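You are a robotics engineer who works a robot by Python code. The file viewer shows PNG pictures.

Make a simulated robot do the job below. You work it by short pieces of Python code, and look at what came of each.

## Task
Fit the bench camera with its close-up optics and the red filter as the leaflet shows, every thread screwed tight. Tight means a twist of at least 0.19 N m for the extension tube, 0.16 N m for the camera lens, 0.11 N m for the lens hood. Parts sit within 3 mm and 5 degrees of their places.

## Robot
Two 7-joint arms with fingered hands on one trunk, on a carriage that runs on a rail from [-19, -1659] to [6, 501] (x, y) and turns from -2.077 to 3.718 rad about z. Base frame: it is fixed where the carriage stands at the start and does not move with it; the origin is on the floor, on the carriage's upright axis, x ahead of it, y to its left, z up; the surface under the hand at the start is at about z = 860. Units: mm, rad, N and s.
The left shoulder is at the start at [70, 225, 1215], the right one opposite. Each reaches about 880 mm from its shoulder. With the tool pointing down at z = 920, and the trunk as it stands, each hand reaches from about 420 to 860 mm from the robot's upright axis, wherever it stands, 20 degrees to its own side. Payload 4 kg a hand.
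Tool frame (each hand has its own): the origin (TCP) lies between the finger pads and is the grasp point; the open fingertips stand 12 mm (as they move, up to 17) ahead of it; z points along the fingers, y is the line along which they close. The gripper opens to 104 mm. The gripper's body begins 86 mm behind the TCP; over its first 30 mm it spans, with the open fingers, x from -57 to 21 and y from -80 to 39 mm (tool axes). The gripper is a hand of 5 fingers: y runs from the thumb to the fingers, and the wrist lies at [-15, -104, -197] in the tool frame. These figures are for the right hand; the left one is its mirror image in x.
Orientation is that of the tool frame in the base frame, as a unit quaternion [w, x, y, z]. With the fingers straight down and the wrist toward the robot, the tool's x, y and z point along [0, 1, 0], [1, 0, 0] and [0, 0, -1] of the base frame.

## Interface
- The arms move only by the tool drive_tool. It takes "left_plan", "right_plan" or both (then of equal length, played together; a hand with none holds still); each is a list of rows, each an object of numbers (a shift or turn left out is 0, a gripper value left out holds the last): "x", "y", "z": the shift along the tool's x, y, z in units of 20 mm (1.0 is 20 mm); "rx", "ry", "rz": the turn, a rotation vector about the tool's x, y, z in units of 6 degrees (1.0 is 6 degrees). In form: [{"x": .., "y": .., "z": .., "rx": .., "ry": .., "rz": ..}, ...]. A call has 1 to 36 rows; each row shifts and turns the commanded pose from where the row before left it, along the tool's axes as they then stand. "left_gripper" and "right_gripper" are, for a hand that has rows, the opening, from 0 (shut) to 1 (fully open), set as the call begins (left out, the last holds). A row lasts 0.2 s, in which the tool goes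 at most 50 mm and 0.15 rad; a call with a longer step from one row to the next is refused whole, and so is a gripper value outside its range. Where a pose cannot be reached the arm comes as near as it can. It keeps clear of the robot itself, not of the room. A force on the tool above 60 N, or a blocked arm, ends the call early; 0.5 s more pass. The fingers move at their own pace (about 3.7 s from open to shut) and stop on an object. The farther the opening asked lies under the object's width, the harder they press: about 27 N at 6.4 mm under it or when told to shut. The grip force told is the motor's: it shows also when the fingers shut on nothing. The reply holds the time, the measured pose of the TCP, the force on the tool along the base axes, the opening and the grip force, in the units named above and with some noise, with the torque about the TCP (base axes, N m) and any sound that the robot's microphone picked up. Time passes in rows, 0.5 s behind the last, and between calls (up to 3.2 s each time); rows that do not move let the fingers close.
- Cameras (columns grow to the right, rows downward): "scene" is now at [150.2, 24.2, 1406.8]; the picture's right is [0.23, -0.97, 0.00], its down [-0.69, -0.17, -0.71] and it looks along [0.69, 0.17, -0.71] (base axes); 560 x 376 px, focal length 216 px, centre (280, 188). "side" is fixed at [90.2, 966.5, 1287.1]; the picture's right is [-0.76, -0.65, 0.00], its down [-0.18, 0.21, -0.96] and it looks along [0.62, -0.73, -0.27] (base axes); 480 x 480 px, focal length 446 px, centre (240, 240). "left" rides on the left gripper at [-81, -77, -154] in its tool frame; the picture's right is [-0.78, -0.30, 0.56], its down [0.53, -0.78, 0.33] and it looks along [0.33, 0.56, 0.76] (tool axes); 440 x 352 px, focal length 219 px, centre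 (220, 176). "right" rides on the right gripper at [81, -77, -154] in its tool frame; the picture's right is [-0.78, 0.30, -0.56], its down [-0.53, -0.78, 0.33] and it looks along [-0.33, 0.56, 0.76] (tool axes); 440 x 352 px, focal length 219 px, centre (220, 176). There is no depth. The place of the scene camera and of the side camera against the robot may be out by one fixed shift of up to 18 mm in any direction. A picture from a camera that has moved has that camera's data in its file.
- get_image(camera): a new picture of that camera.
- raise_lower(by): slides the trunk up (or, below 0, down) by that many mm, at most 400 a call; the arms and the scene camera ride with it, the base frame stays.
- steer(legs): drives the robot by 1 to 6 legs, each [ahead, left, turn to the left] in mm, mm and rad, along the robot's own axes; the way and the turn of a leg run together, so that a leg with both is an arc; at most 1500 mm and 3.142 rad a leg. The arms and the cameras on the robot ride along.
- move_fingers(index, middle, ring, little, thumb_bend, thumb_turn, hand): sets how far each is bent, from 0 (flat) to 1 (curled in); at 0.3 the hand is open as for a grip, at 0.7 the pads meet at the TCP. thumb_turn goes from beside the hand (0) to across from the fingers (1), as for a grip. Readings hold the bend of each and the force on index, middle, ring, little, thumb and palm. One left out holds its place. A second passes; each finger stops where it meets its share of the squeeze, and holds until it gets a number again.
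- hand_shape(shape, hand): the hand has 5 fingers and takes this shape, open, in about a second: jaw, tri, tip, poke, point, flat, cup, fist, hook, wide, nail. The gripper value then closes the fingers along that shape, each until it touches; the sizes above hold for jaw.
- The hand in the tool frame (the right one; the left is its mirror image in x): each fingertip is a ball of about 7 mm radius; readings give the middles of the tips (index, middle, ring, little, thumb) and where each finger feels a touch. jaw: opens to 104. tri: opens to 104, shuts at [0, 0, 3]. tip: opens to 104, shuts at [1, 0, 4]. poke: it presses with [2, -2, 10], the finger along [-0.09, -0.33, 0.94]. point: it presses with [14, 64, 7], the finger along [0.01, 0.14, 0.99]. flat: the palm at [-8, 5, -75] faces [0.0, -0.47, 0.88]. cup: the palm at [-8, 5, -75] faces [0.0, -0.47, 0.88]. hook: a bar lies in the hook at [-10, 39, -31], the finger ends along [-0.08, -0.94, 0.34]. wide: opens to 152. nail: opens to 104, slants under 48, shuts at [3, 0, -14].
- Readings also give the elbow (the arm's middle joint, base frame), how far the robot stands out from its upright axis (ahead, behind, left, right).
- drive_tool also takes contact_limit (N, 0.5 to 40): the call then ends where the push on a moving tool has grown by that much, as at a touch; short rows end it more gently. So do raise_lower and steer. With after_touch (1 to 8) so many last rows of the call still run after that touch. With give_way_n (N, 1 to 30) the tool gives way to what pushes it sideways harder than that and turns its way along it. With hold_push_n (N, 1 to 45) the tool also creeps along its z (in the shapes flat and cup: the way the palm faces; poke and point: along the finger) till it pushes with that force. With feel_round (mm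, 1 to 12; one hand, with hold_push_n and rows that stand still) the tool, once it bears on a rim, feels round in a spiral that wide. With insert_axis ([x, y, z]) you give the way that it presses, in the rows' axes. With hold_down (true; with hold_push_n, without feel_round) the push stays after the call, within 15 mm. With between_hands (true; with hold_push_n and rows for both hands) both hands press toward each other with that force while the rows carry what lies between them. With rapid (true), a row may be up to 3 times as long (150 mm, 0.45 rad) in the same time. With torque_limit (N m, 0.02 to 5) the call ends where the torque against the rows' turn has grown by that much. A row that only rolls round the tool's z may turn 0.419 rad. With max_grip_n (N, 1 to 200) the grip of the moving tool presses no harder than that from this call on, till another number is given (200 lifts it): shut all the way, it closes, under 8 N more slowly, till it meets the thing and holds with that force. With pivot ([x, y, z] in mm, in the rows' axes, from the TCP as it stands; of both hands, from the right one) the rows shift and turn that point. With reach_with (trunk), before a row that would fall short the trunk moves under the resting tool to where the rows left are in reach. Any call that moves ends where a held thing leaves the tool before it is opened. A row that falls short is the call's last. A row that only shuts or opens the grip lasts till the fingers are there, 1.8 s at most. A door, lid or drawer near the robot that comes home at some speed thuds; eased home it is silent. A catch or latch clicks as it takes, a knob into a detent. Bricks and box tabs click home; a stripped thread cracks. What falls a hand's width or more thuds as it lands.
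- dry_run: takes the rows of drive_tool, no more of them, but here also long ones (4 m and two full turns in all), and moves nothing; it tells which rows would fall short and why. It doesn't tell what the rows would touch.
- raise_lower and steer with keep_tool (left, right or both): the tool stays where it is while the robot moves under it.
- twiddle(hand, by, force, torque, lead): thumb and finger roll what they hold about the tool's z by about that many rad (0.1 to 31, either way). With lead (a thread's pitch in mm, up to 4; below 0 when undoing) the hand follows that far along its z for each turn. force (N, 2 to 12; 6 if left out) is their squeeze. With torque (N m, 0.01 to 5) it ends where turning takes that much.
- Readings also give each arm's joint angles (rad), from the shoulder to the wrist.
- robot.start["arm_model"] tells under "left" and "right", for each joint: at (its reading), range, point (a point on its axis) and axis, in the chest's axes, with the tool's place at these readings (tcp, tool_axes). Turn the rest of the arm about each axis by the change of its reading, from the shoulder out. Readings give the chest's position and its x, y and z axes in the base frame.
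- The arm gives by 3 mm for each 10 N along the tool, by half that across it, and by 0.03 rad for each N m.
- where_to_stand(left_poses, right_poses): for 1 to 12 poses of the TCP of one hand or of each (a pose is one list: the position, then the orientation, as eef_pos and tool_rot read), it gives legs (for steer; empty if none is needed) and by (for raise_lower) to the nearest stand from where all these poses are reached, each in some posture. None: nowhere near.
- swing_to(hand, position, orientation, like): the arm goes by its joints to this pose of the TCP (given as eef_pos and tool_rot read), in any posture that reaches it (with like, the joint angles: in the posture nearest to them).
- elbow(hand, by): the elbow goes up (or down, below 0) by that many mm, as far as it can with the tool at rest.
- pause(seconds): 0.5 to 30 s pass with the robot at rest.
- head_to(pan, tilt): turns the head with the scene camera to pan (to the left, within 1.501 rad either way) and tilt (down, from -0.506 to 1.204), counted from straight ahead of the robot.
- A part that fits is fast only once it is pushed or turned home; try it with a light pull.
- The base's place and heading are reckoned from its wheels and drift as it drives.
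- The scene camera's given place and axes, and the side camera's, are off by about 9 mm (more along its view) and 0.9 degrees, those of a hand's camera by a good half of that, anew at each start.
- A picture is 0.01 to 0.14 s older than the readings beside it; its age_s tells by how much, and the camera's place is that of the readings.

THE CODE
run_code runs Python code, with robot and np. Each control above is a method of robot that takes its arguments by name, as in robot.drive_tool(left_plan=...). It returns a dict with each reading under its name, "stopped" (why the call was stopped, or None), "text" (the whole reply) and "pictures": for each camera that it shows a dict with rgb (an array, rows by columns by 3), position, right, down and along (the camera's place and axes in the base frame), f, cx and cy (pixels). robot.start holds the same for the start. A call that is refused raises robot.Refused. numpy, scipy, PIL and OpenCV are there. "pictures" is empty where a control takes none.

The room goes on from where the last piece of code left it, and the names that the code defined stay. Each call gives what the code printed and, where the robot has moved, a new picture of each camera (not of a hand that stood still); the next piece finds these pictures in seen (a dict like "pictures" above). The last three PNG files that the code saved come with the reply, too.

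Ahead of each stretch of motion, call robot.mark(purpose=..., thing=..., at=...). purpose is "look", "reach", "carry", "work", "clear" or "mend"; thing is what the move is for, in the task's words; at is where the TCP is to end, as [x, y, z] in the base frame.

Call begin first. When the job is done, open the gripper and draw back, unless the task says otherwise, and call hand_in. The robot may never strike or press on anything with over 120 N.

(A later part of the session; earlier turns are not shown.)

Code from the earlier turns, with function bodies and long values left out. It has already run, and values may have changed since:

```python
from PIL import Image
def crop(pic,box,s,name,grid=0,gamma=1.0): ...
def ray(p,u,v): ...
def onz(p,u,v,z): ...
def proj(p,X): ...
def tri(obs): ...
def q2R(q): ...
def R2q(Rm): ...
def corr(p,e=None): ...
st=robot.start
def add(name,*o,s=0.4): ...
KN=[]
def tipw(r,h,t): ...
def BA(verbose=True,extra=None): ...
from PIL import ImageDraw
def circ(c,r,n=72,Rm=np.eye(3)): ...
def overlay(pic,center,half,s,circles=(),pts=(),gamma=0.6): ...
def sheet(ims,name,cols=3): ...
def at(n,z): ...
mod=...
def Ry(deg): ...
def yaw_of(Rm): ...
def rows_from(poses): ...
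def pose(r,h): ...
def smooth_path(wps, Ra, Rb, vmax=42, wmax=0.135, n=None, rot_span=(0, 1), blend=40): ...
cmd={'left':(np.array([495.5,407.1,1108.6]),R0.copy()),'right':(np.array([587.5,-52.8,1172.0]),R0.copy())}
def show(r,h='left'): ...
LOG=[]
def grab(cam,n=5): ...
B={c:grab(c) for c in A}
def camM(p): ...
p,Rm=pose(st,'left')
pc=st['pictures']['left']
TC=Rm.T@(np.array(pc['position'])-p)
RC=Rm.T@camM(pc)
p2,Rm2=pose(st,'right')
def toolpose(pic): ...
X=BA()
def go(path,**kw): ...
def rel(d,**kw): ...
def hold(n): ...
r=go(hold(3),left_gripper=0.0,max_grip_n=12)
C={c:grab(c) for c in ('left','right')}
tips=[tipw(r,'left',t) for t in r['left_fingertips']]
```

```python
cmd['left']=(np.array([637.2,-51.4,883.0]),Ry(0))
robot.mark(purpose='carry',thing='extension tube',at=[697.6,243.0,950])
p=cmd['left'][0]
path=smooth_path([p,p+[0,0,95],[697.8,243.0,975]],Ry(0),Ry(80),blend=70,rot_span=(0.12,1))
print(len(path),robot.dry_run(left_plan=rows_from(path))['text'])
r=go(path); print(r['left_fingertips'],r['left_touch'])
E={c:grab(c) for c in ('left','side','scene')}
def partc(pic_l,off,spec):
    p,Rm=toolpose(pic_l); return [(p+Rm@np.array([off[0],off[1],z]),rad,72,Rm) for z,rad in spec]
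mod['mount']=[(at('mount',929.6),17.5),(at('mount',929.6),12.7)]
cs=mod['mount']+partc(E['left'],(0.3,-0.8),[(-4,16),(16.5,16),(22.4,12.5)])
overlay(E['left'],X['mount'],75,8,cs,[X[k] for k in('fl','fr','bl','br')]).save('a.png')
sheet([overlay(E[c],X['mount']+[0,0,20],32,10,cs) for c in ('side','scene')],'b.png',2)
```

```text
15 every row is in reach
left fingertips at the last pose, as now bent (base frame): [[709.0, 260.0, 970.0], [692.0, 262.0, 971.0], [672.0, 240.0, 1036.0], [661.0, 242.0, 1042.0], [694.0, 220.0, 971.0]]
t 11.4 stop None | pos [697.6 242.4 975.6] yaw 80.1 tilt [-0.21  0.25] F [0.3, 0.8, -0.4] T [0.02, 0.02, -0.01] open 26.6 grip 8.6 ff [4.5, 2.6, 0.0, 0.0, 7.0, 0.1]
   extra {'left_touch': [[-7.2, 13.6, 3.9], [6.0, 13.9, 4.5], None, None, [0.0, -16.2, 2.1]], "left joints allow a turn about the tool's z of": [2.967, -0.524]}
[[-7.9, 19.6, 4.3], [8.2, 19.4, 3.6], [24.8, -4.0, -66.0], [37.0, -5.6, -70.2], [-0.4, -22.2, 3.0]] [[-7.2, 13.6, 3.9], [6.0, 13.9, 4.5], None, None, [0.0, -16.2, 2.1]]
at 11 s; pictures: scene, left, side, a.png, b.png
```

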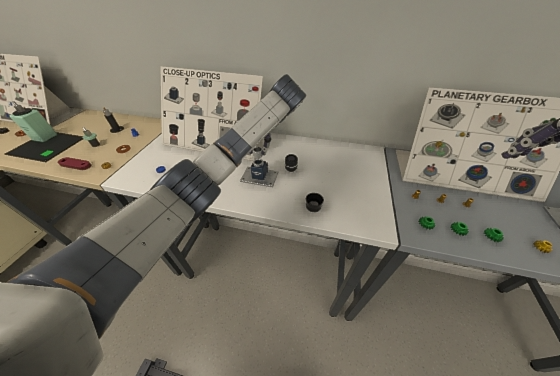

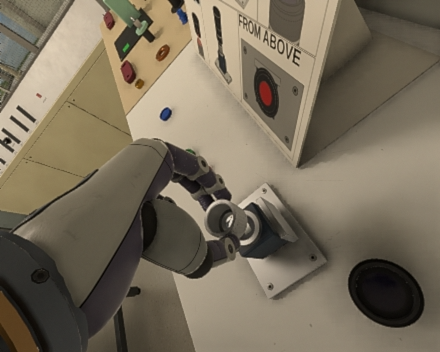

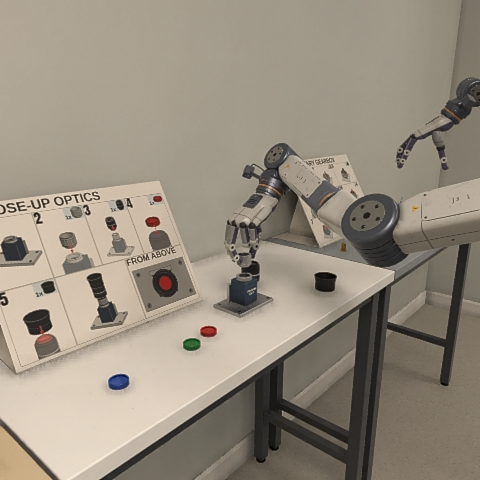

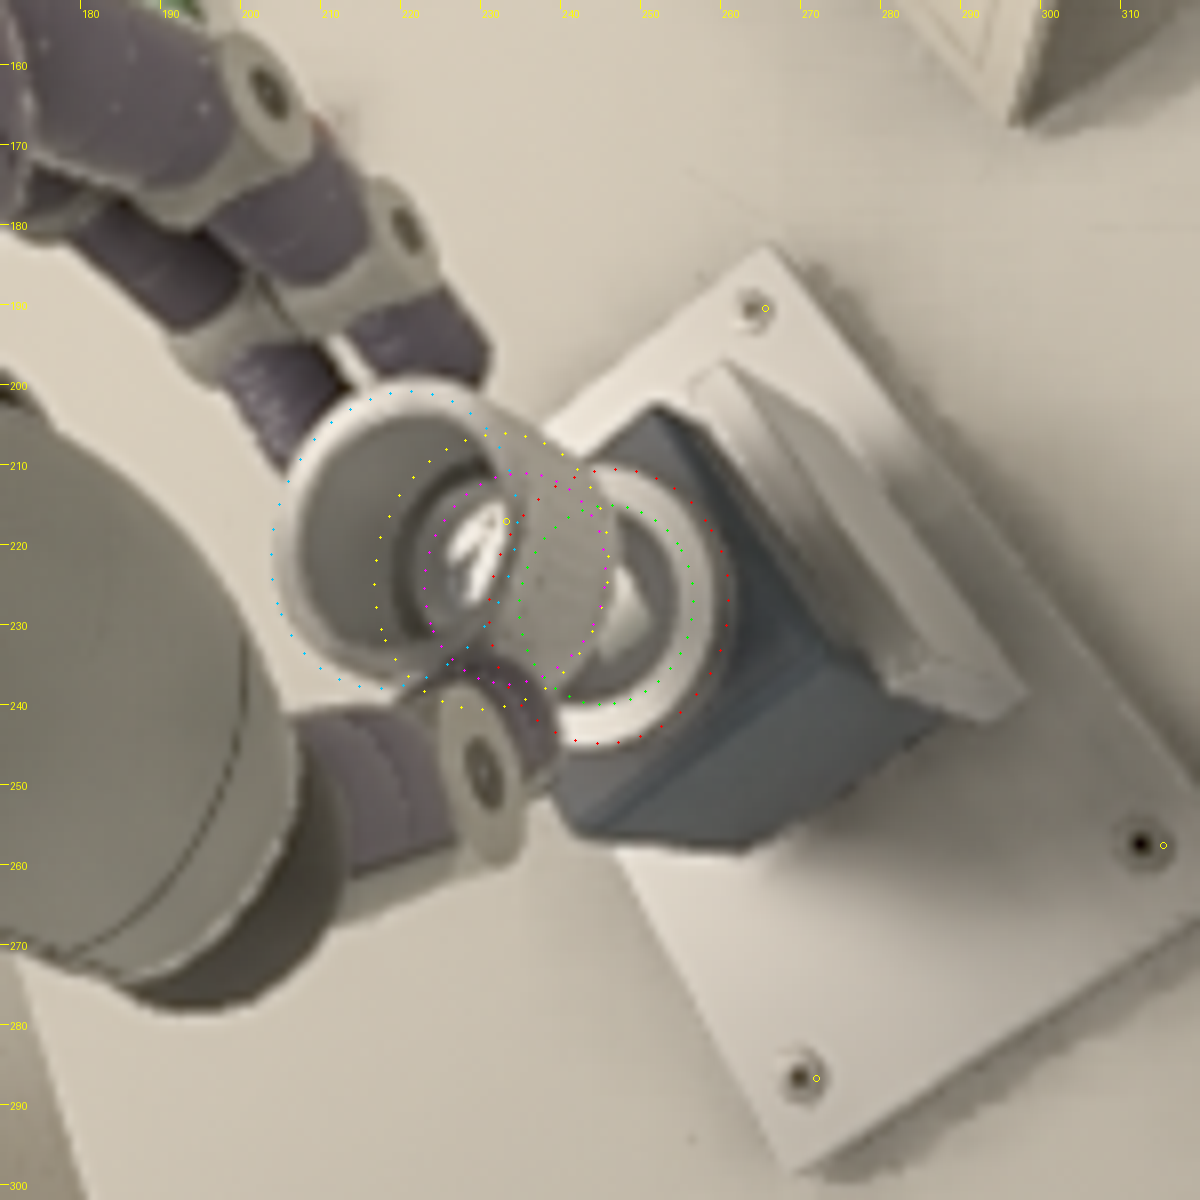

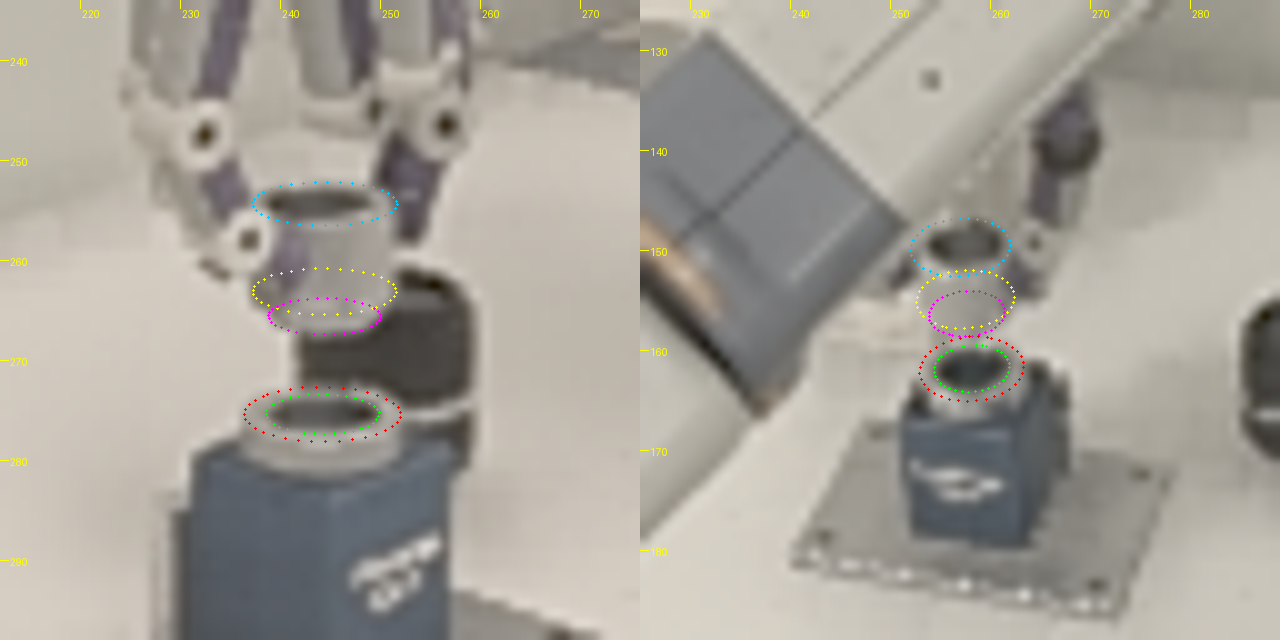

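```python
El=E['left']
mc=proj(corr(El),X['mount']); print(mc)
add('bl',(El,264.1,190.6),s=.6);add('br',(El,312.6,257.6),s=.6);add('fr',(El,270,286.75),s=.6);add('mount',(El,mc[0]-1.4,mc[1]+0.1),s=.6)
add('held1',(El,219.6,218.6),(E['side'],243.8,254.2),(E['scene'],257.6,149.4),s=.4)
add('mount',(E['scene'],258.25,161.8),(E['side'],244.3,275.3))
add('blue',(El,166.3,114),s=.8); add('lf1',(El,266.2,93.5),s=1)
X=BA()
print(X['held1']-X['mount'], toolpose(El))
mod['lens']=[(at('lens',916.3),20.5),(at('lens',916.3),17),(at('lens',910),22)]
overlay(El,X['lens'],50,9,mod['lens'],gamma=0.45).save('a.png')
```

```text
[245.48232391 227.3836377 ]
cost 14.826546030220022 108
scene [-9.5 11.  19.2] [-0.25 -0.1   0.51] sd [3.1 2.8 1.9]
side [-8.6  4.4  5.9] [-0.17  0.46  0.03] sd [2.3 2.7 3.4]
left [-2.  -4.2 -7.6] [-0.16  0.02 -0.1 ] sd [0.8 1.  1.2]
right [1.4 6.1 0.8] [-0.26  0.19 -0.03] sd [2.5 3.6 2.2]
bl [727.2 292.4 869.1] [0.7 0.7 1. ]
blue [651.5 613.7 864.6] [1.3 1.3 1.3]
br [725.4 192.1 869.2] [0.7 0.7 1. ]
fl [667.4 293.  869. ] [0.9 0.8 1. ]
fr [665.4 193.  869.1] [0.6 0.7 1. ]
green [649.2 453.5 864.6] [1.  0.8 1.3]
held1 [698.7 240.9 979.5] [0.6 0.7 0.9]
hood [604.2  37.3 892.7] [1.  1.2 1.7]
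lens [759.1 140.1 917.2] [1.6 1.  1.9]
lf1 [814.6 372.1 920.7] [1.  0.9 1.4]
lf2 [ 883.7  342.6 1043.1] [1.7 1.  1.6]
lf3 [ 931.   688.8 1131.3] [34.  25.4  9.8]
lf4 [ 927.   281.  1124.8] [3.2 2.2 2.1]
mount [696.5 242.1 930.4] [0.6 0.6 0.9]
red [661.  395.7 864.6] [1.  0.8 1.3]
t_br [ 992.5 -212.6  857.1] [5.1 2.5 3.6]
t_fl [534.2 777.6 857.1] [2.6 5.  3.6]
tube [635.9 -53.2 886.5] [0.8 0.7 1.4]
[ 2.14336185 -1.15241024 49.15907013] (array([697.91269326, 242.61461689, 975.21557023]), array([[-0.98552743,  0.1694582 , -0.00442681],
       [ 0.16944359,  0.98553369,  0.00349405],
       [ 0.00495487,  0.00269339, -0.9999841 ]]))
at 11 s; pictures: a.png
```

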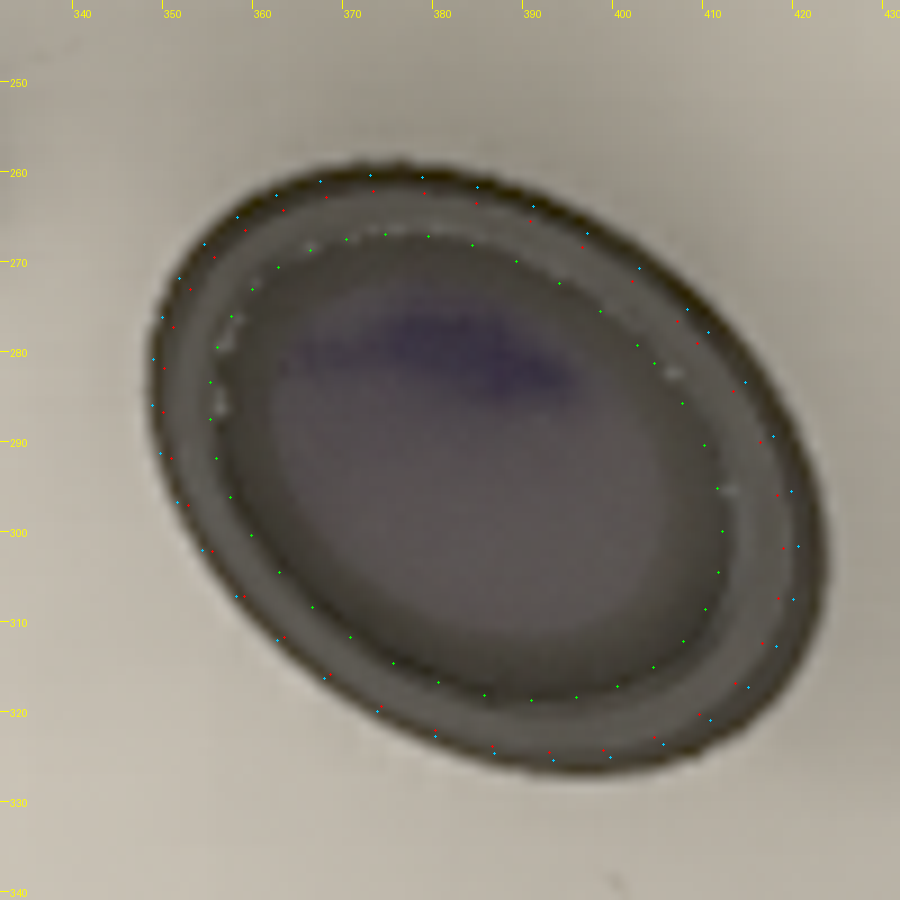

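```python
lc=proj(corr(El),X['lens']); add('lens',(El,lc[0]+1.4,lc[1]+0.1),s=.8)
p,Rm=cmd['left']
path=smooth_path([p,p+[-1.8,1.0,-18]],Rm,Rm,vmax=8)
r=go(path)
p,Rm=cmd['left']
path=[(p+[0,0,-1.0*i],Rm) for i in range(13)]
r=go(path,contact_limit=3); print(r['text'][:700]); print(r['left_fingertips'],r['left_touch'])
F={c:grab(c) for c in ('left','side','scene')}
mod['mount']=[(X['mount'],17.5),(X['mount'],12.7)]
cs=mod['mount']+[(X['mount']+[0,0,26],16),(X['mount']+[0,0,26],12.7)]
sheet([overlay(F['left'],X['mount']+[0,0,15],40,8,cs)]+[overlay(F[c],X['mount']+[0,0,15],20,16,cs) for c in ('side','scene')],'b.png',2)
```

```text
t 12.7 stop None | pos [695.7 243.3 957.9] yaw 80.1 tilt [-0.09  0.24] F [-0.4, -0.2, -0.1] T [0.01, -0.01, 0.01] open 26.6 grip 8.4 ff [4.5, 2.7, 0.1, 0.0, 7.0, 0.1]
   extra {'left_touch': [[-6.8, 14.2, 3.7], [6.3, 14.3, 4.3], None, None, [-0.2, -16.5, 3.4]], "left joints allow a turn about the tool's z of": [2.967, -0.524]}
t 14.9 stop stopped in row 9 (left hand): the force on the tool changed by as much as was asked; the commanded pose now lies on the row's line, as far along as the tool got | pos [695.3 244.1 950.9] yaw 80.1 tilt [-0.21  0.25] F [-0.2, 0.7, 1.2] T [-0.02, 0.02, -0.01] open 26.5 grip 11.4 ff [6.2, 3.8, 0.0, 0.1, 9.6, 0.0]
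   extra {'left_touch': [[-8.5, 14.1, 4.3], [6.4, 14.7, 2.4], None, None, [0.0, -16.9, 3.0]], "left joints allow a turn about the tool's z of": [2.967, -0.524], 'stopped in row 9 (left hand)': "the force on the tool changed by as much as was asked; the commanded pose now lies on the row's line, as far along as the tool got"}
clock: 14.9
left_eef_pos: [695.3, 244.1, 950.9]
left_tool_rot: [-0.002, 0.086, 0.996, 0.002]
left_contact_force: [-0.2, 0.7, 1.2]
left_torque: [-0.02, 0.02, -0.01]
left_opening: 26.5
left_grasp_force: 11.4
left_shape: tri
left_bend: [0.61, 0.62, 1.0, 1.0, 0.59, 1.0]
left_finger forces: [6.2, 3.8, 0.0, 0.1, 9.6, 0.0]
left_fingertips: [[-9.0, 19.4, 3.6], [9.2, 17.8, 3.1], [24.8, -4.0, -66.0], [37.0, -5.6, -70.2], [-0.4, -22.2, 3.0]]
left_touch: [[-8.5, 14.1, 4.3], [6.4, 14.7, 2.4], -, -, [0.0, -16.9, 3.0]]
left_joint angles: [1.114, 0.183, -0.738, 0.969, 0.084, -1.963, 1.649]
left_elbow: [378.4, 274.5, 1078.5]
right_eef_pos: [520.3, -328.2, 1138.6]
right_tool_rot: [0.001, 0.574, 0.819, 0.001]

[[-9.0, 19.4, 3.6], [9.2, 17.8, 3.1], [24.8, -4.0, -66.0], [37.0, -5.6, -70.2], [-0.4, -22.2, 3.0]] [[-8.5, 14.1, 4.3], [6.4, 14.7, 2.4], None, None, [0.0, -16.9, 3.0]]
at 15 s; pictures: scene, left, side, b.png
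```

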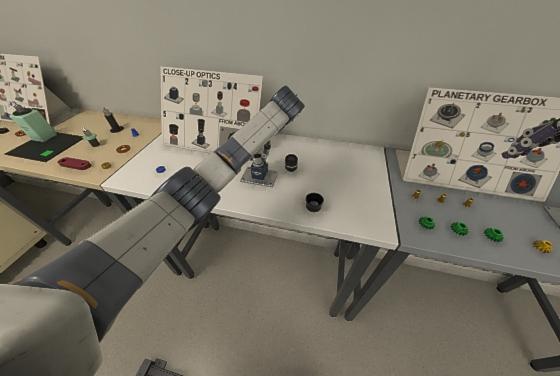

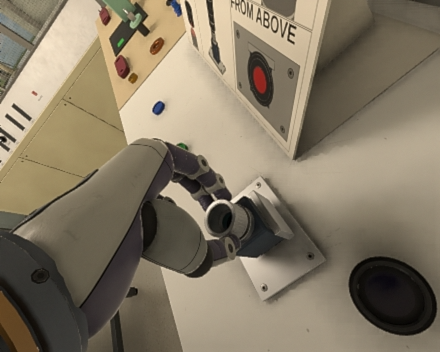

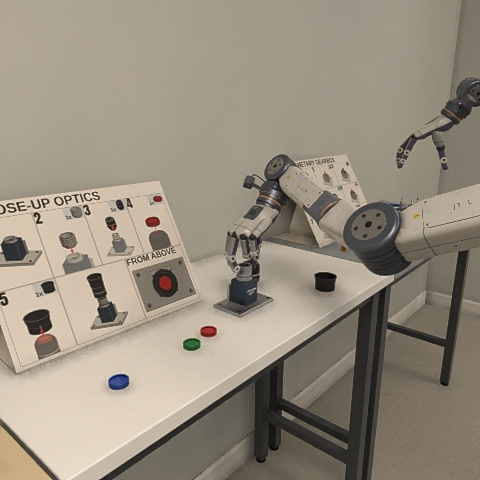

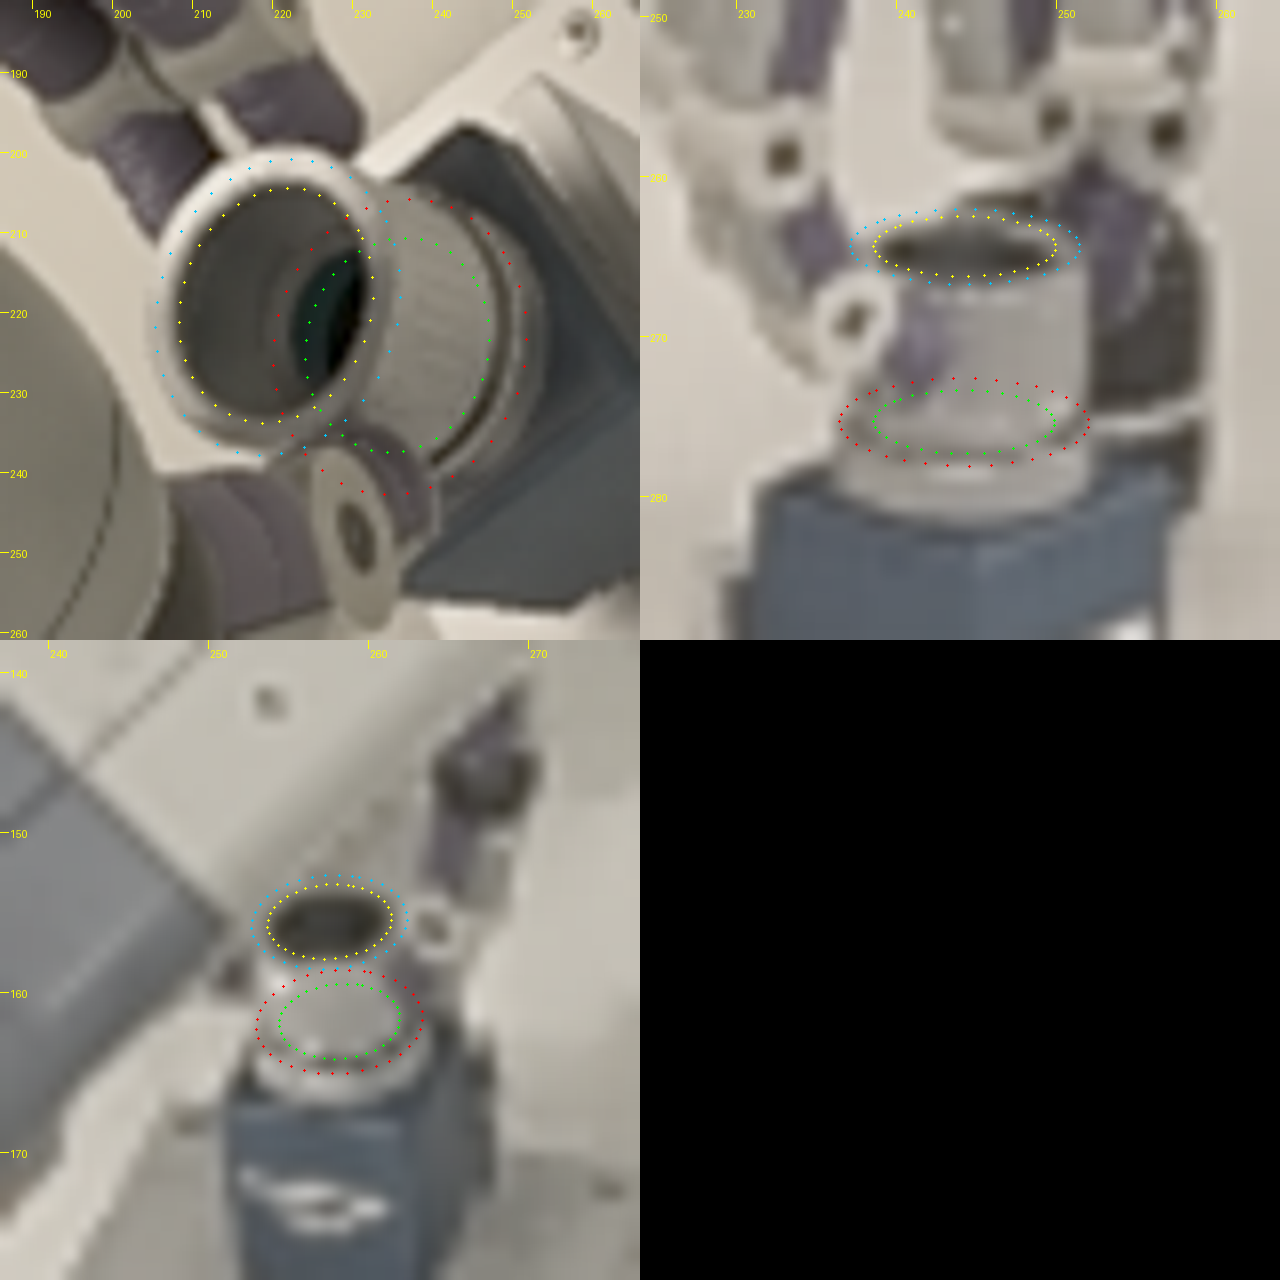

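```python
def show(r,h='left'):
    p,Rm=pose(r,h)
    print('t',r['clock'],'| pos',p.round(1),'yaw %.1f'%yaw_of(Rm),'tilt',np.degrees(Rm[:2,2]).round(2),'F',r[h+'_contact_force'],'T',r[h+'_torque'],'open',r[h+'_opening'],'grip',r[h+'_grasp_force'],'ff',r[h+'_finger forces'])
    if r['stopped']: print('   STOP',r['stopped'])
    ex={k:v for k,v in r.items() if k not in st and not k.startswith(('stopped in','right_mean','left joints allow','right joints allow'))}
    if ex: print('   ',ex)
def turn(deg,step=12,piv=(0,0,0),dz=0.,tail=0,shift=(0,0),**kw):
    # deg>0: clockwise from above (tightening); shift in base xy spread over the rows
    n=max(1,int(np.ceil(abs(deg)/step))); y0=yaw_of(pose(LOG[-1],'left')[1]); rows=[]
    for i in range(n):
        d=Ry(y0-deg*i/n).T@np.array([shift[0],shift[1],-dz])/n/20
        rows.append(dict(x=float(d[0]),y=float(d[1]),z=float(d[2]),rz=deg/n/6))
    rows+=[dict(x=0.)]*tail
    r=robot.drive_tool(left_plan=rows,pivot=[float(a) for a in piv],**kw); LOG.append(r); show(r); return r
robot.mark(purpose='work',thing='extension tube',at=[696.3,242.5,947])
piv=(-0.6,-1.1,0)
r=turn(80,10,piv,tail=2,hold_push_n=4,torque_limit=0.14)
```

```text
t 17.1 | pos [697.  244.  951.2] yaw -0.1 tilt [0.32 0.16] F [-0.7, 2.8, 3.7] T [0.0, -0.02, 0.04] open 25.4 grip 12.2 ff [5.8, 5.3, 0.0, 0.1, 10.8, 0.0]
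    {'left_mean force': [-0.18, 2.17, 3.44], 'left_touch': [[-8.2, 14.6, 3.8], [5.9, 13.8, 4.5], None, None, [0.8, -16.8, 3.6]]}
at 17 s; pictures: scene, left, side
```

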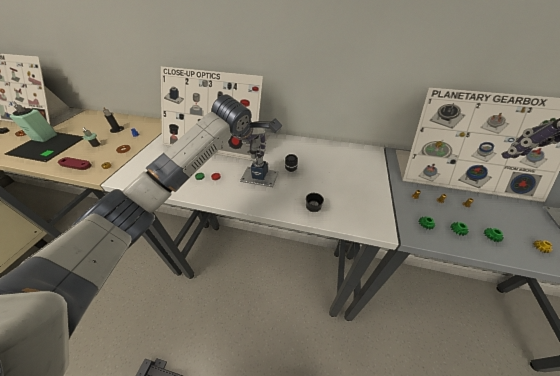

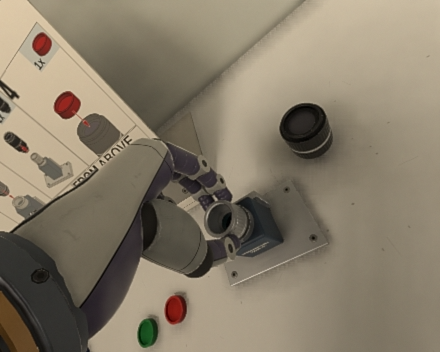

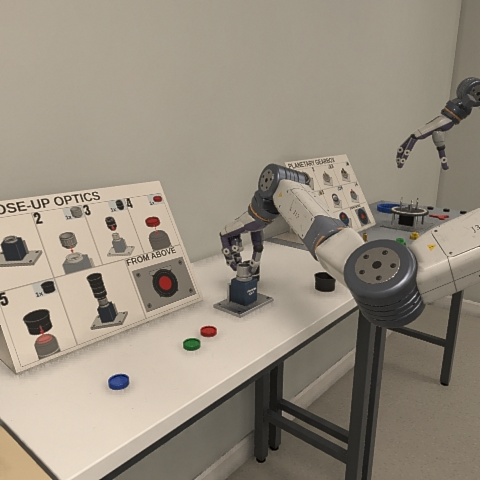

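```python
G={c:grab(c) for c in ('left',)}
r=turn(75,12.5,piv,tail=2,shift=(0,0.4),hold_push_n=4,torque_limit=0.14)
H={c:grab(c) for c in ('left','side','scene')}
sheet([overlay(p,X['mount']+[0,0,15],40,8,cs) for p in (G['left'],H['left'])]+[overlay(H[c],X['mount']+[0,0,15],20,16,cs) for c in ('side','scene')],'b.png',2)
```

```text
t 19.0 | pos [697.2 241.  950.7] yaw -75.1 tilt [ 0.24 -0.08] F [2.1, 0.6, 3.8] T [0.03, 0.0, 0.03] open 26.3 grip 11.9 ff [6.5, 4.9, 0.1, 0.0, 11.3, 0.0]
    {'left_mean force': [0.29, 1.61, 2.96], 'left_touch': [[-7.8, 14.2, 3.0], [5.6, 13.0, 4.4], None, None, [-0.7, -17.5, 2.9]]}
at 19 s; pictures: scene, left, side, b.png
```

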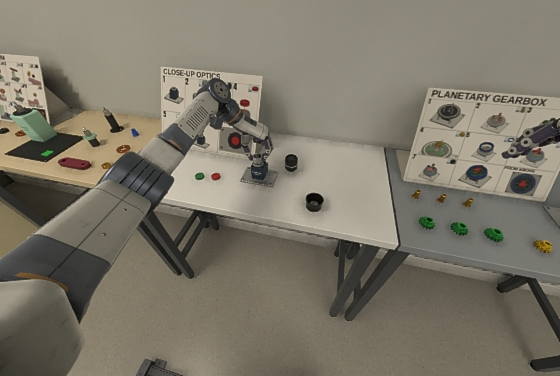

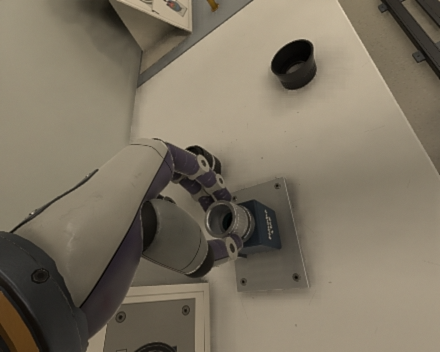

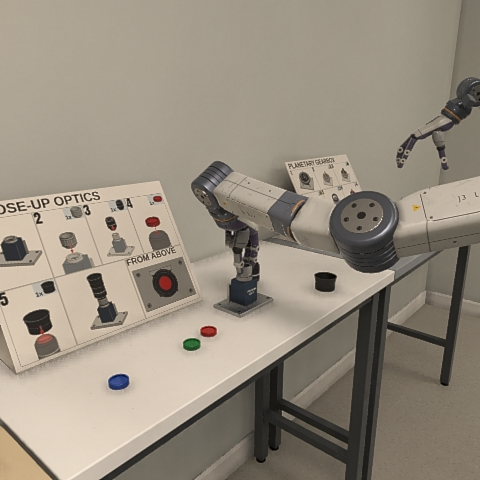

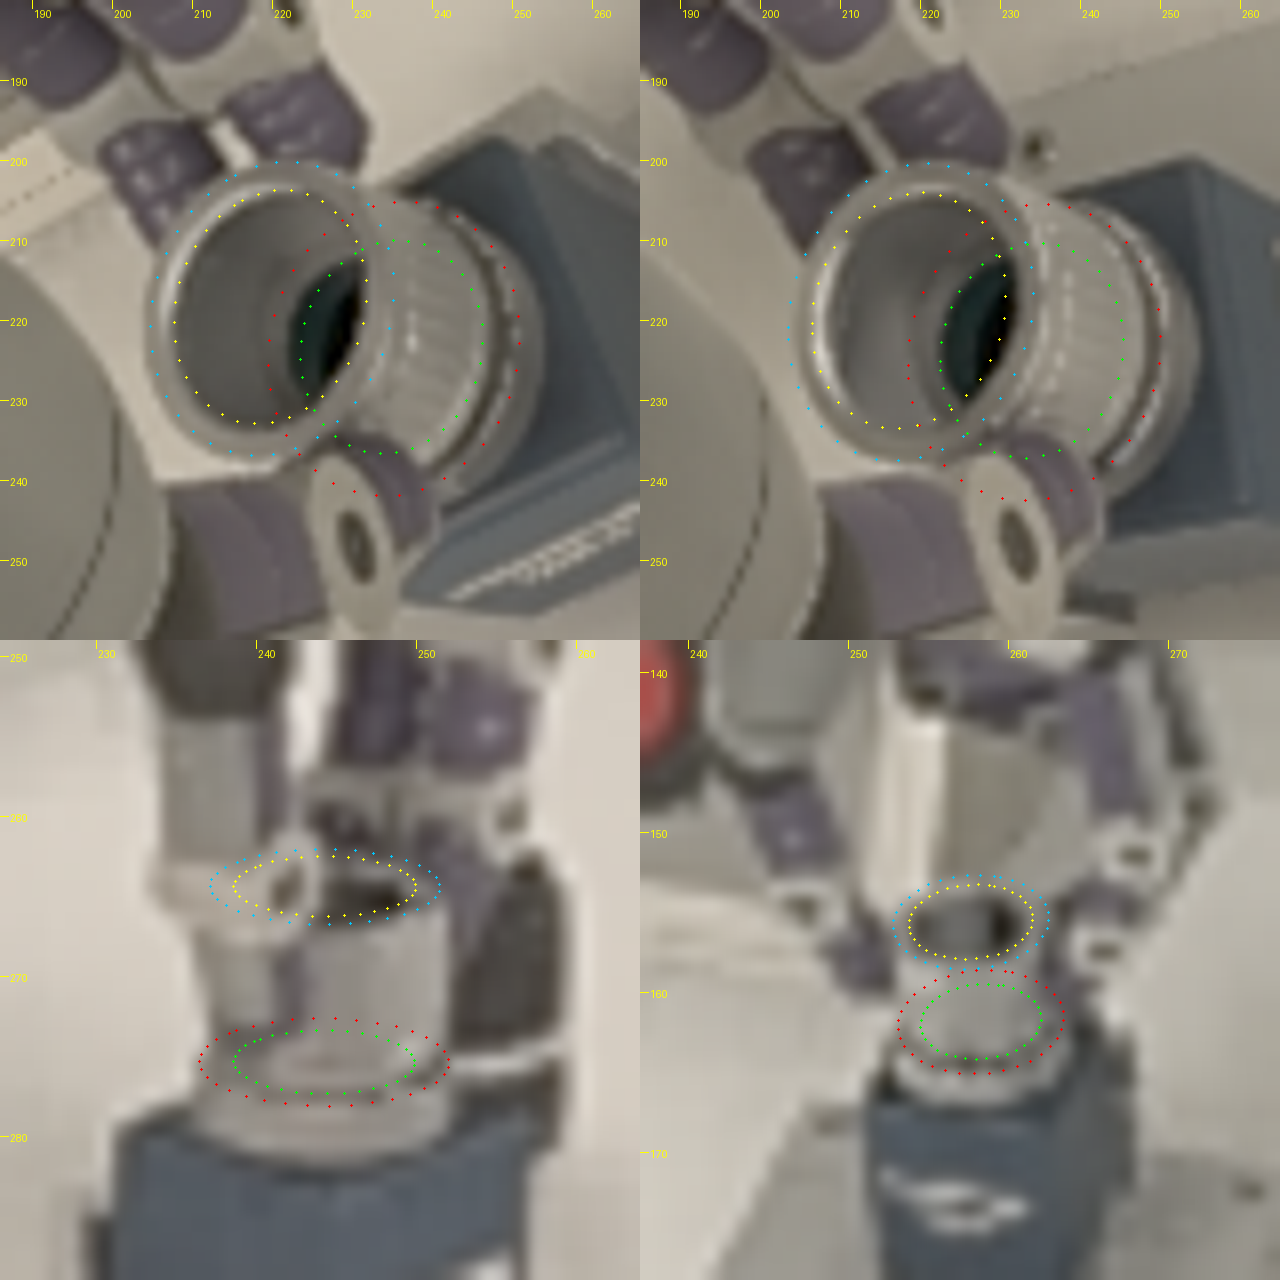

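```python
def turn(deg,step=12,piv=(0,0,0),dz=0.,tail=0,lead=0,shift=(0,0),**kw):
    n=max(1,int(np.ceil(abs(deg)/step))); y0=yaw_of(pose(LOG[-1],'left')[1]); rows=[dict(x=0.)]*lead
    for i in range(n):
        d=Ry(y0-deg*i/n).T@np.array([shift[0],shift[1],-dz])/n/20
        rows.append(dict(x=float(d[0]),y=float(d[1]),z=float(d[2]),rz=deg/n/6))
    rows+=[dict(x=0.)]*tail
    r=robot.drive_tool(left_plan=rows,pivot=[float(a) for a in piv],**kw); LOG.append(r); show(r); return r
r=turn(-155,20,piv,lead=2,left_gripper=0.38)
I={c:grab(c) for c in ('left',)}
sheet([overlay(p,X['mount']+[0,0,15],40,8,cs) for p in (F['left'],I['left'])],'b.png',2)
```

```text
t 22.1 | pos [695.3 242.7 947.3] yaw 79.9 tilt [ 0.11 -0.01] F [-0.1, 0.8, 0.0] T [-0.05, 0.02, -0.04] open 41.3 grip 0.0 ff [0.0, 0.0, 0.1, 0.0, 0.1, 0.1]
at 22 s; pictures: scene, left, side, b.png
```

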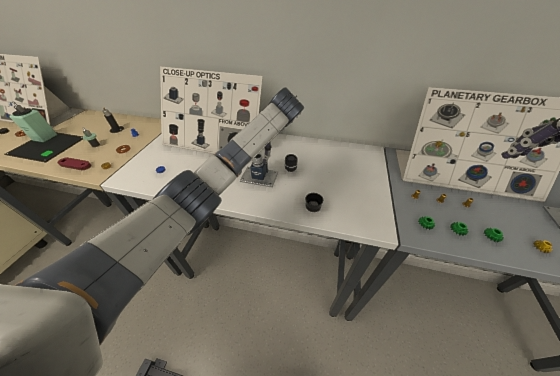

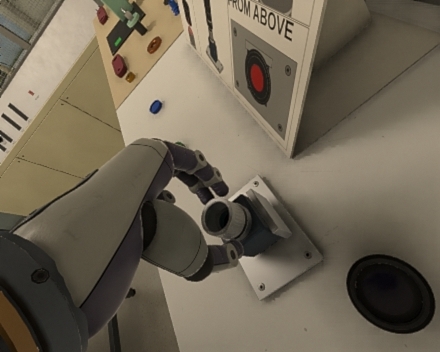

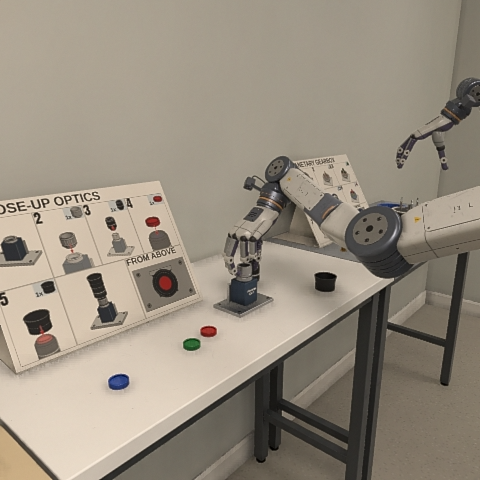

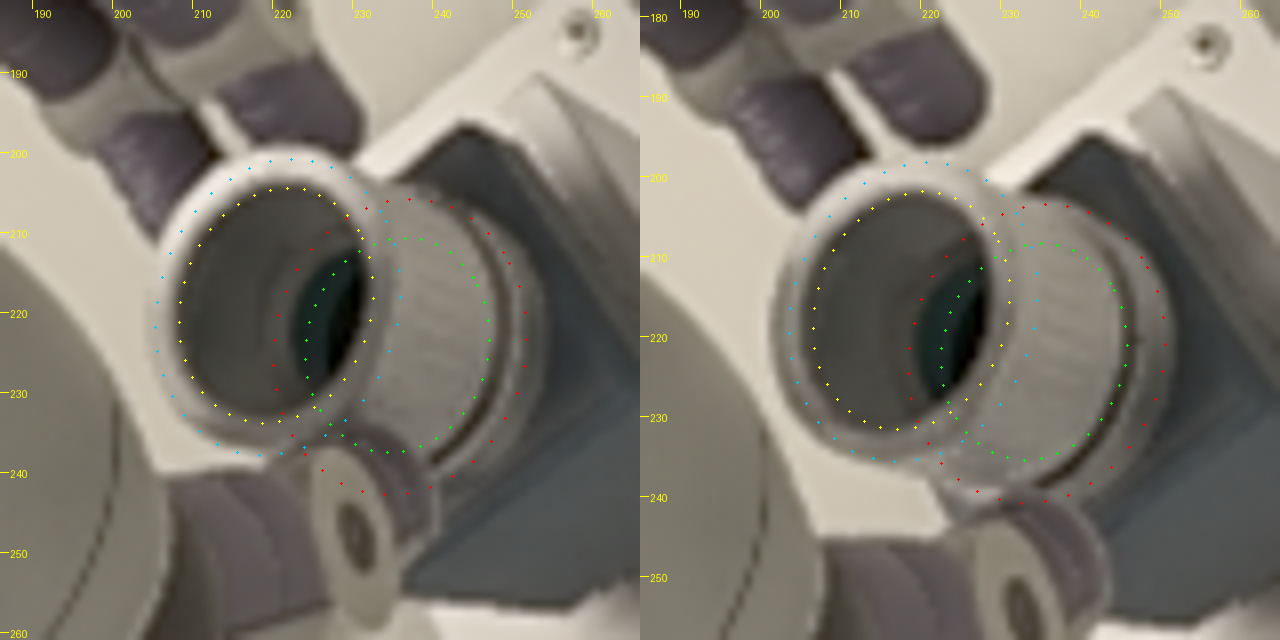

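```python
r=turn(155,13,piv,lead=3,tail=2,left_gripper=0.0,max_grip_n=8,hold_push_n=3,torque_limit=0.14)
J={c:grab(c) for c in ('left',)}
sheet([overlay(p,X['mount']+[0,0,15],40,8,[]) for p in (H['left'],J['left'])],'b.png',2)
```

```text
t 27.3 | pos [696.  241.3 947. ] yaw -75.2 tilt [ 0.03 -0.23] F [1.3, 2.9, 3.5] T [0.01, -0.04, 0.04] open 26.8 grip 7.7 ff [3.4, 3.3, 0.0, 0.1, 8.5, 0.0]
    {'left_mean force': [1.25, 2.53, 2.64], 'left_touch': [[-6.4, 13.8, 4.1], [7.6, 14.0, 2.7], None, None, [-0.3, -17.2, 3.0]]}
at 27 s; pictures: scene, left, side, b.png
```

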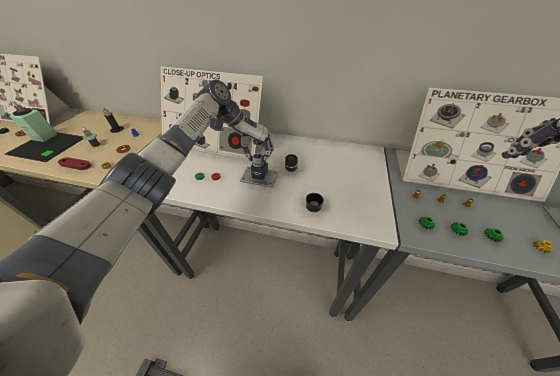

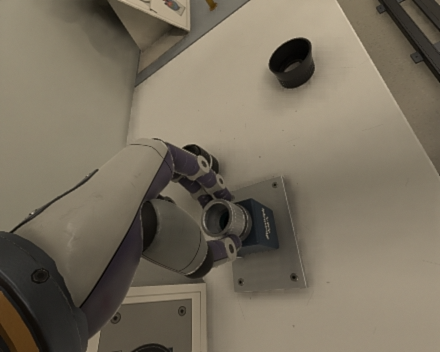

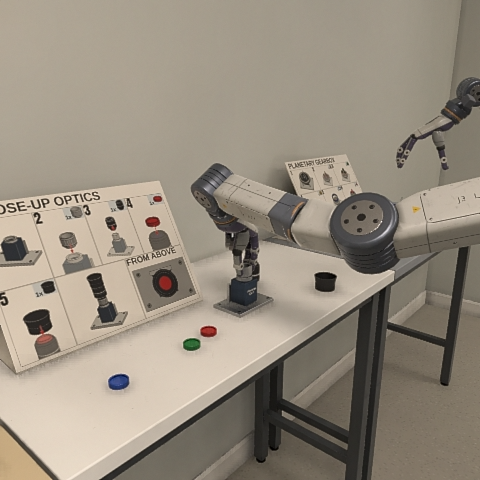

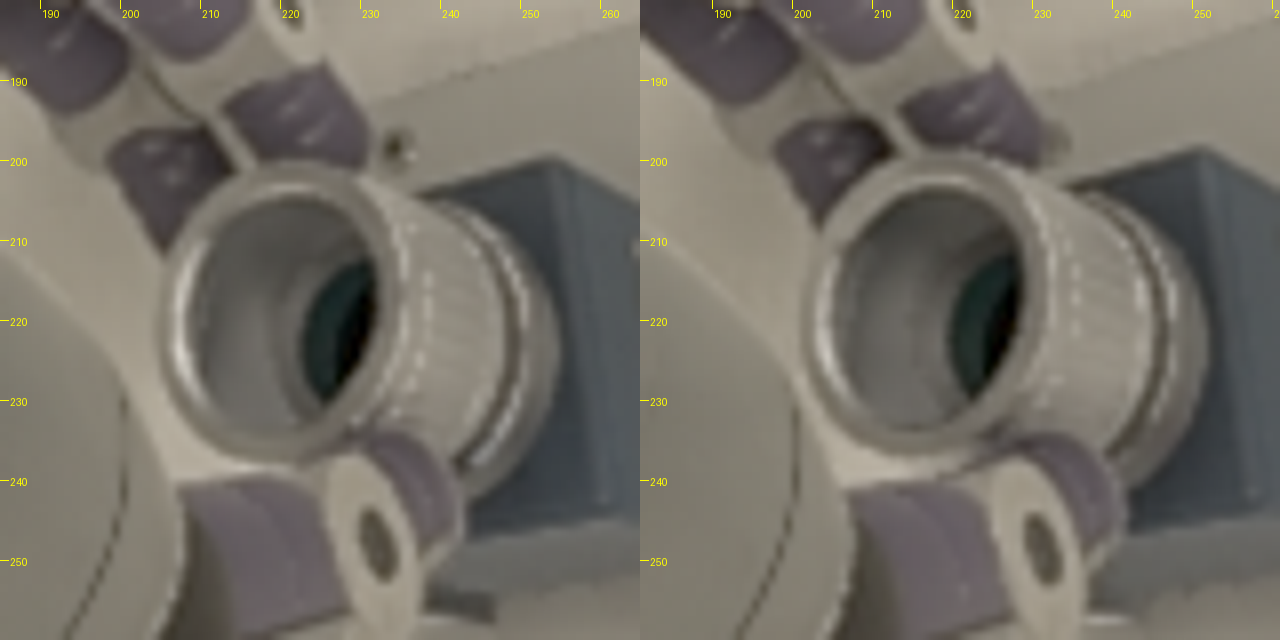

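```python
from scipy.ndimage import map_coordinates
def zprof(pic,axis,rad,z0,z1,span=25):
    p=corr(pic); a0=np.arctan2(p['position'][1]-axis[1],p['position'][0]-axis[0]); zs=np.arange(z0,z1,0.1); g=pic['rgb'].mean(2); out=[]
    for a in a0+np.radians(np.linspace(-span,span,15)):
        uv=proj(p,np.stack([0*zs+axis[0]+rad*np.cos(a),0*zs+axis[1]+rad*np.sin(a),zs],1))
        out.append(map_coordinates(g,[uv[:,1]-.5,uv[:,0]-.5],order=3))
    return zs,np.mean(out,0)
def plot(curves,name):
    im=Image.new('RGB',(1200,600),'white'); d=ImageDraw.Draw(im); z0,z1=curves[0][0][[0,-1]]; mx=max(c[1].max() for c in curves)
    for z in range(int(z0)+1,int(z1)+1):
        x=(z-z0)/(z1-z0)*1200; d.line([(x,0),(x,600)],fill=(200,200,200) if z%5 else (120,120,120))
        if z%5==0:d.text((x+2,0),str(z),fill='black')
    for (zs,v),c in zip(curves,['red','green','blue','black','orange','magenta','cyan']):
        d.line(list(zip((zs-z0)/(z1-z0)*1200,590-v/mx*570)),fill=c,width=2)
    im.save(name)
plot([zprof(p['left'],X['mount'],16,915,965) for p in (H,J)],'a.png')
plot([zprof(p['left'],X['mount'],16,915,965) for p in (F,I)],'b.png')
```

```text
at 27 s; pictures: a.png, b.png
```

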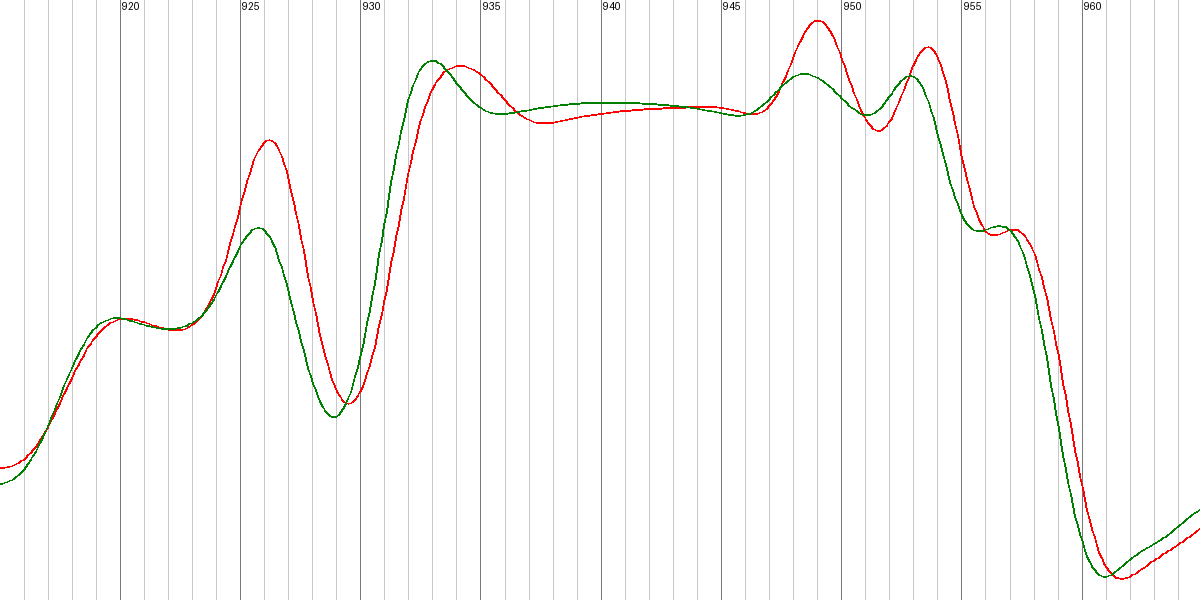

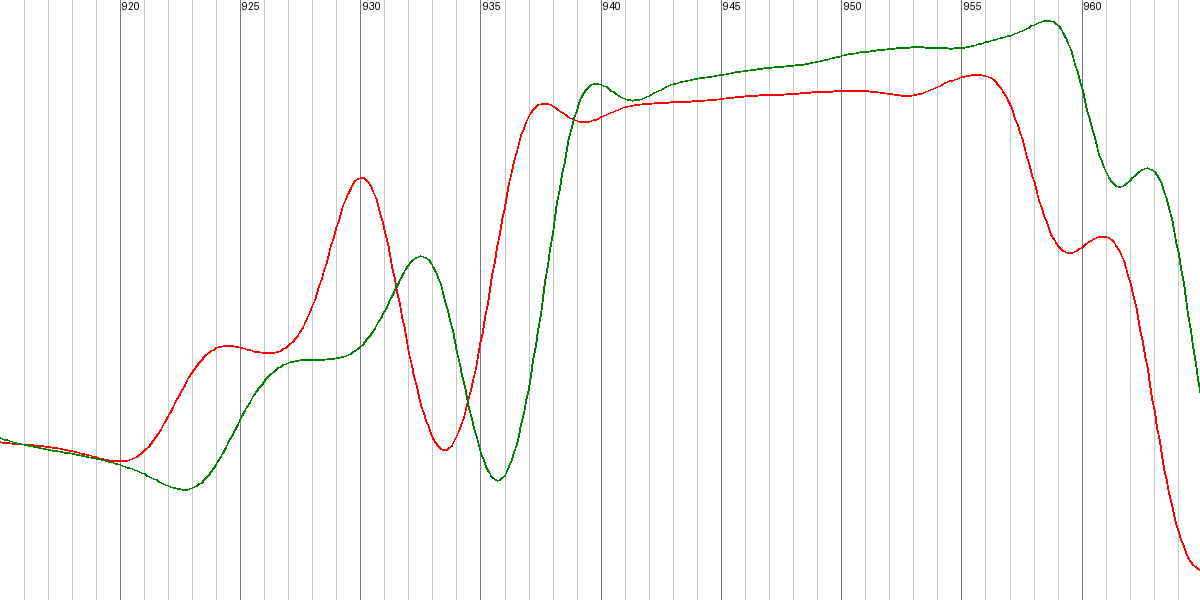

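```python
def cur(): 
    p,Rm=pose(LOG[-1],'left'); return p,yaw_of(Rm)
def stroke(piv,opn,cls,y_hi=90,y_lo=-80,grip=8,lim=0.12,shift=(0,0),up=0.,pitch=1.0,**kw):
    r=turn(cur()[1]-y_hi,21.5,piv,lead=2,left_gripper=opn,shift=shift,dz=-up)
    d=cur()[1]-y_lo
    r=turn(d,14.5,piv,lead=2,tail=2,dz=pitch*d/360,left_gripper=cls,max_grip_n=grip,torque_limit=lim,**kw)
    return r
r=stroke(piv,0.38,0.19,shift=(0.4,0.9),up=1.2)
K=[grab('left')]
if not r['stopped'] and r['left_torque'][2]<0.1:
    mf=np.array(r['left_mean force'])
    r=stroke(piv,0.38,0.19,shift=np.clip(mf[:2]*0.15,-.5,.5)); K.append(grab('left'))
plot([zprof(p,X['mount'],16,915,965) for p in [J['left']]+K],'a.png')
```

```text
t 31.4 | pos [695.5 244.3 945.1] yaw 90.1 tilt [-0.    0.11] F [0.6, 0.0, -0.7] T [-0.01, 0.01, 0.01] open 37.8 grip 0.1 ff [0.0, 0.1, 0.0, 0.1, 0.1, 0.0]
t 35.8 | pos [697.  242.  945.1] yaw -79.8 tilt [-0.33 -0.14] F [-2.0, 1.4, -0.6] T [-0.01, 0.01, 0.0] open 27.1 grip 5.7 ff [2.4, 1.5, 0.0, 0.0, 5.1, 0.0]
    {'left_mean force': [-1.06, 1.49, -0.19], 'left_touch': [[-7.1, 14.9, 4.2], [6.3, 14.6, 3.5], None, None, [0.0, -17.3, 3.1]]}
t 39.1 | pos [695.5 244.2 945.4] yaw 89.8 tilt [ 0.11 -0.  ] F [0.9, -0.5, 0.5] T [0.02, 0.02, 0.03] open 38.7 grip 0.0 ff [0.0, 0.1, 0.0, 0.1, 0.1, 0.0]
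t 43.2 | pos [697.7 242.  944.4] yaw -79.8 tilt [-0.11 -0.01] F [-0.7, 0.6, -0.5] T [-0.01, 0.02, 0.06] open 24.1 grip 8.9 ff [2.7, 3.6, 0.0, 0.1, 7.4, 0.0]
    {'left_mean force': [-0.51, 1.39, 0.06], 'left_touch': [[-7.1, 14.1, 3.9], [6.4, 14.5, 4.7], None, None, [-0.3, -17.1, 3.3]]}
at 43 s; pictures: scene, left, side, a.png
```

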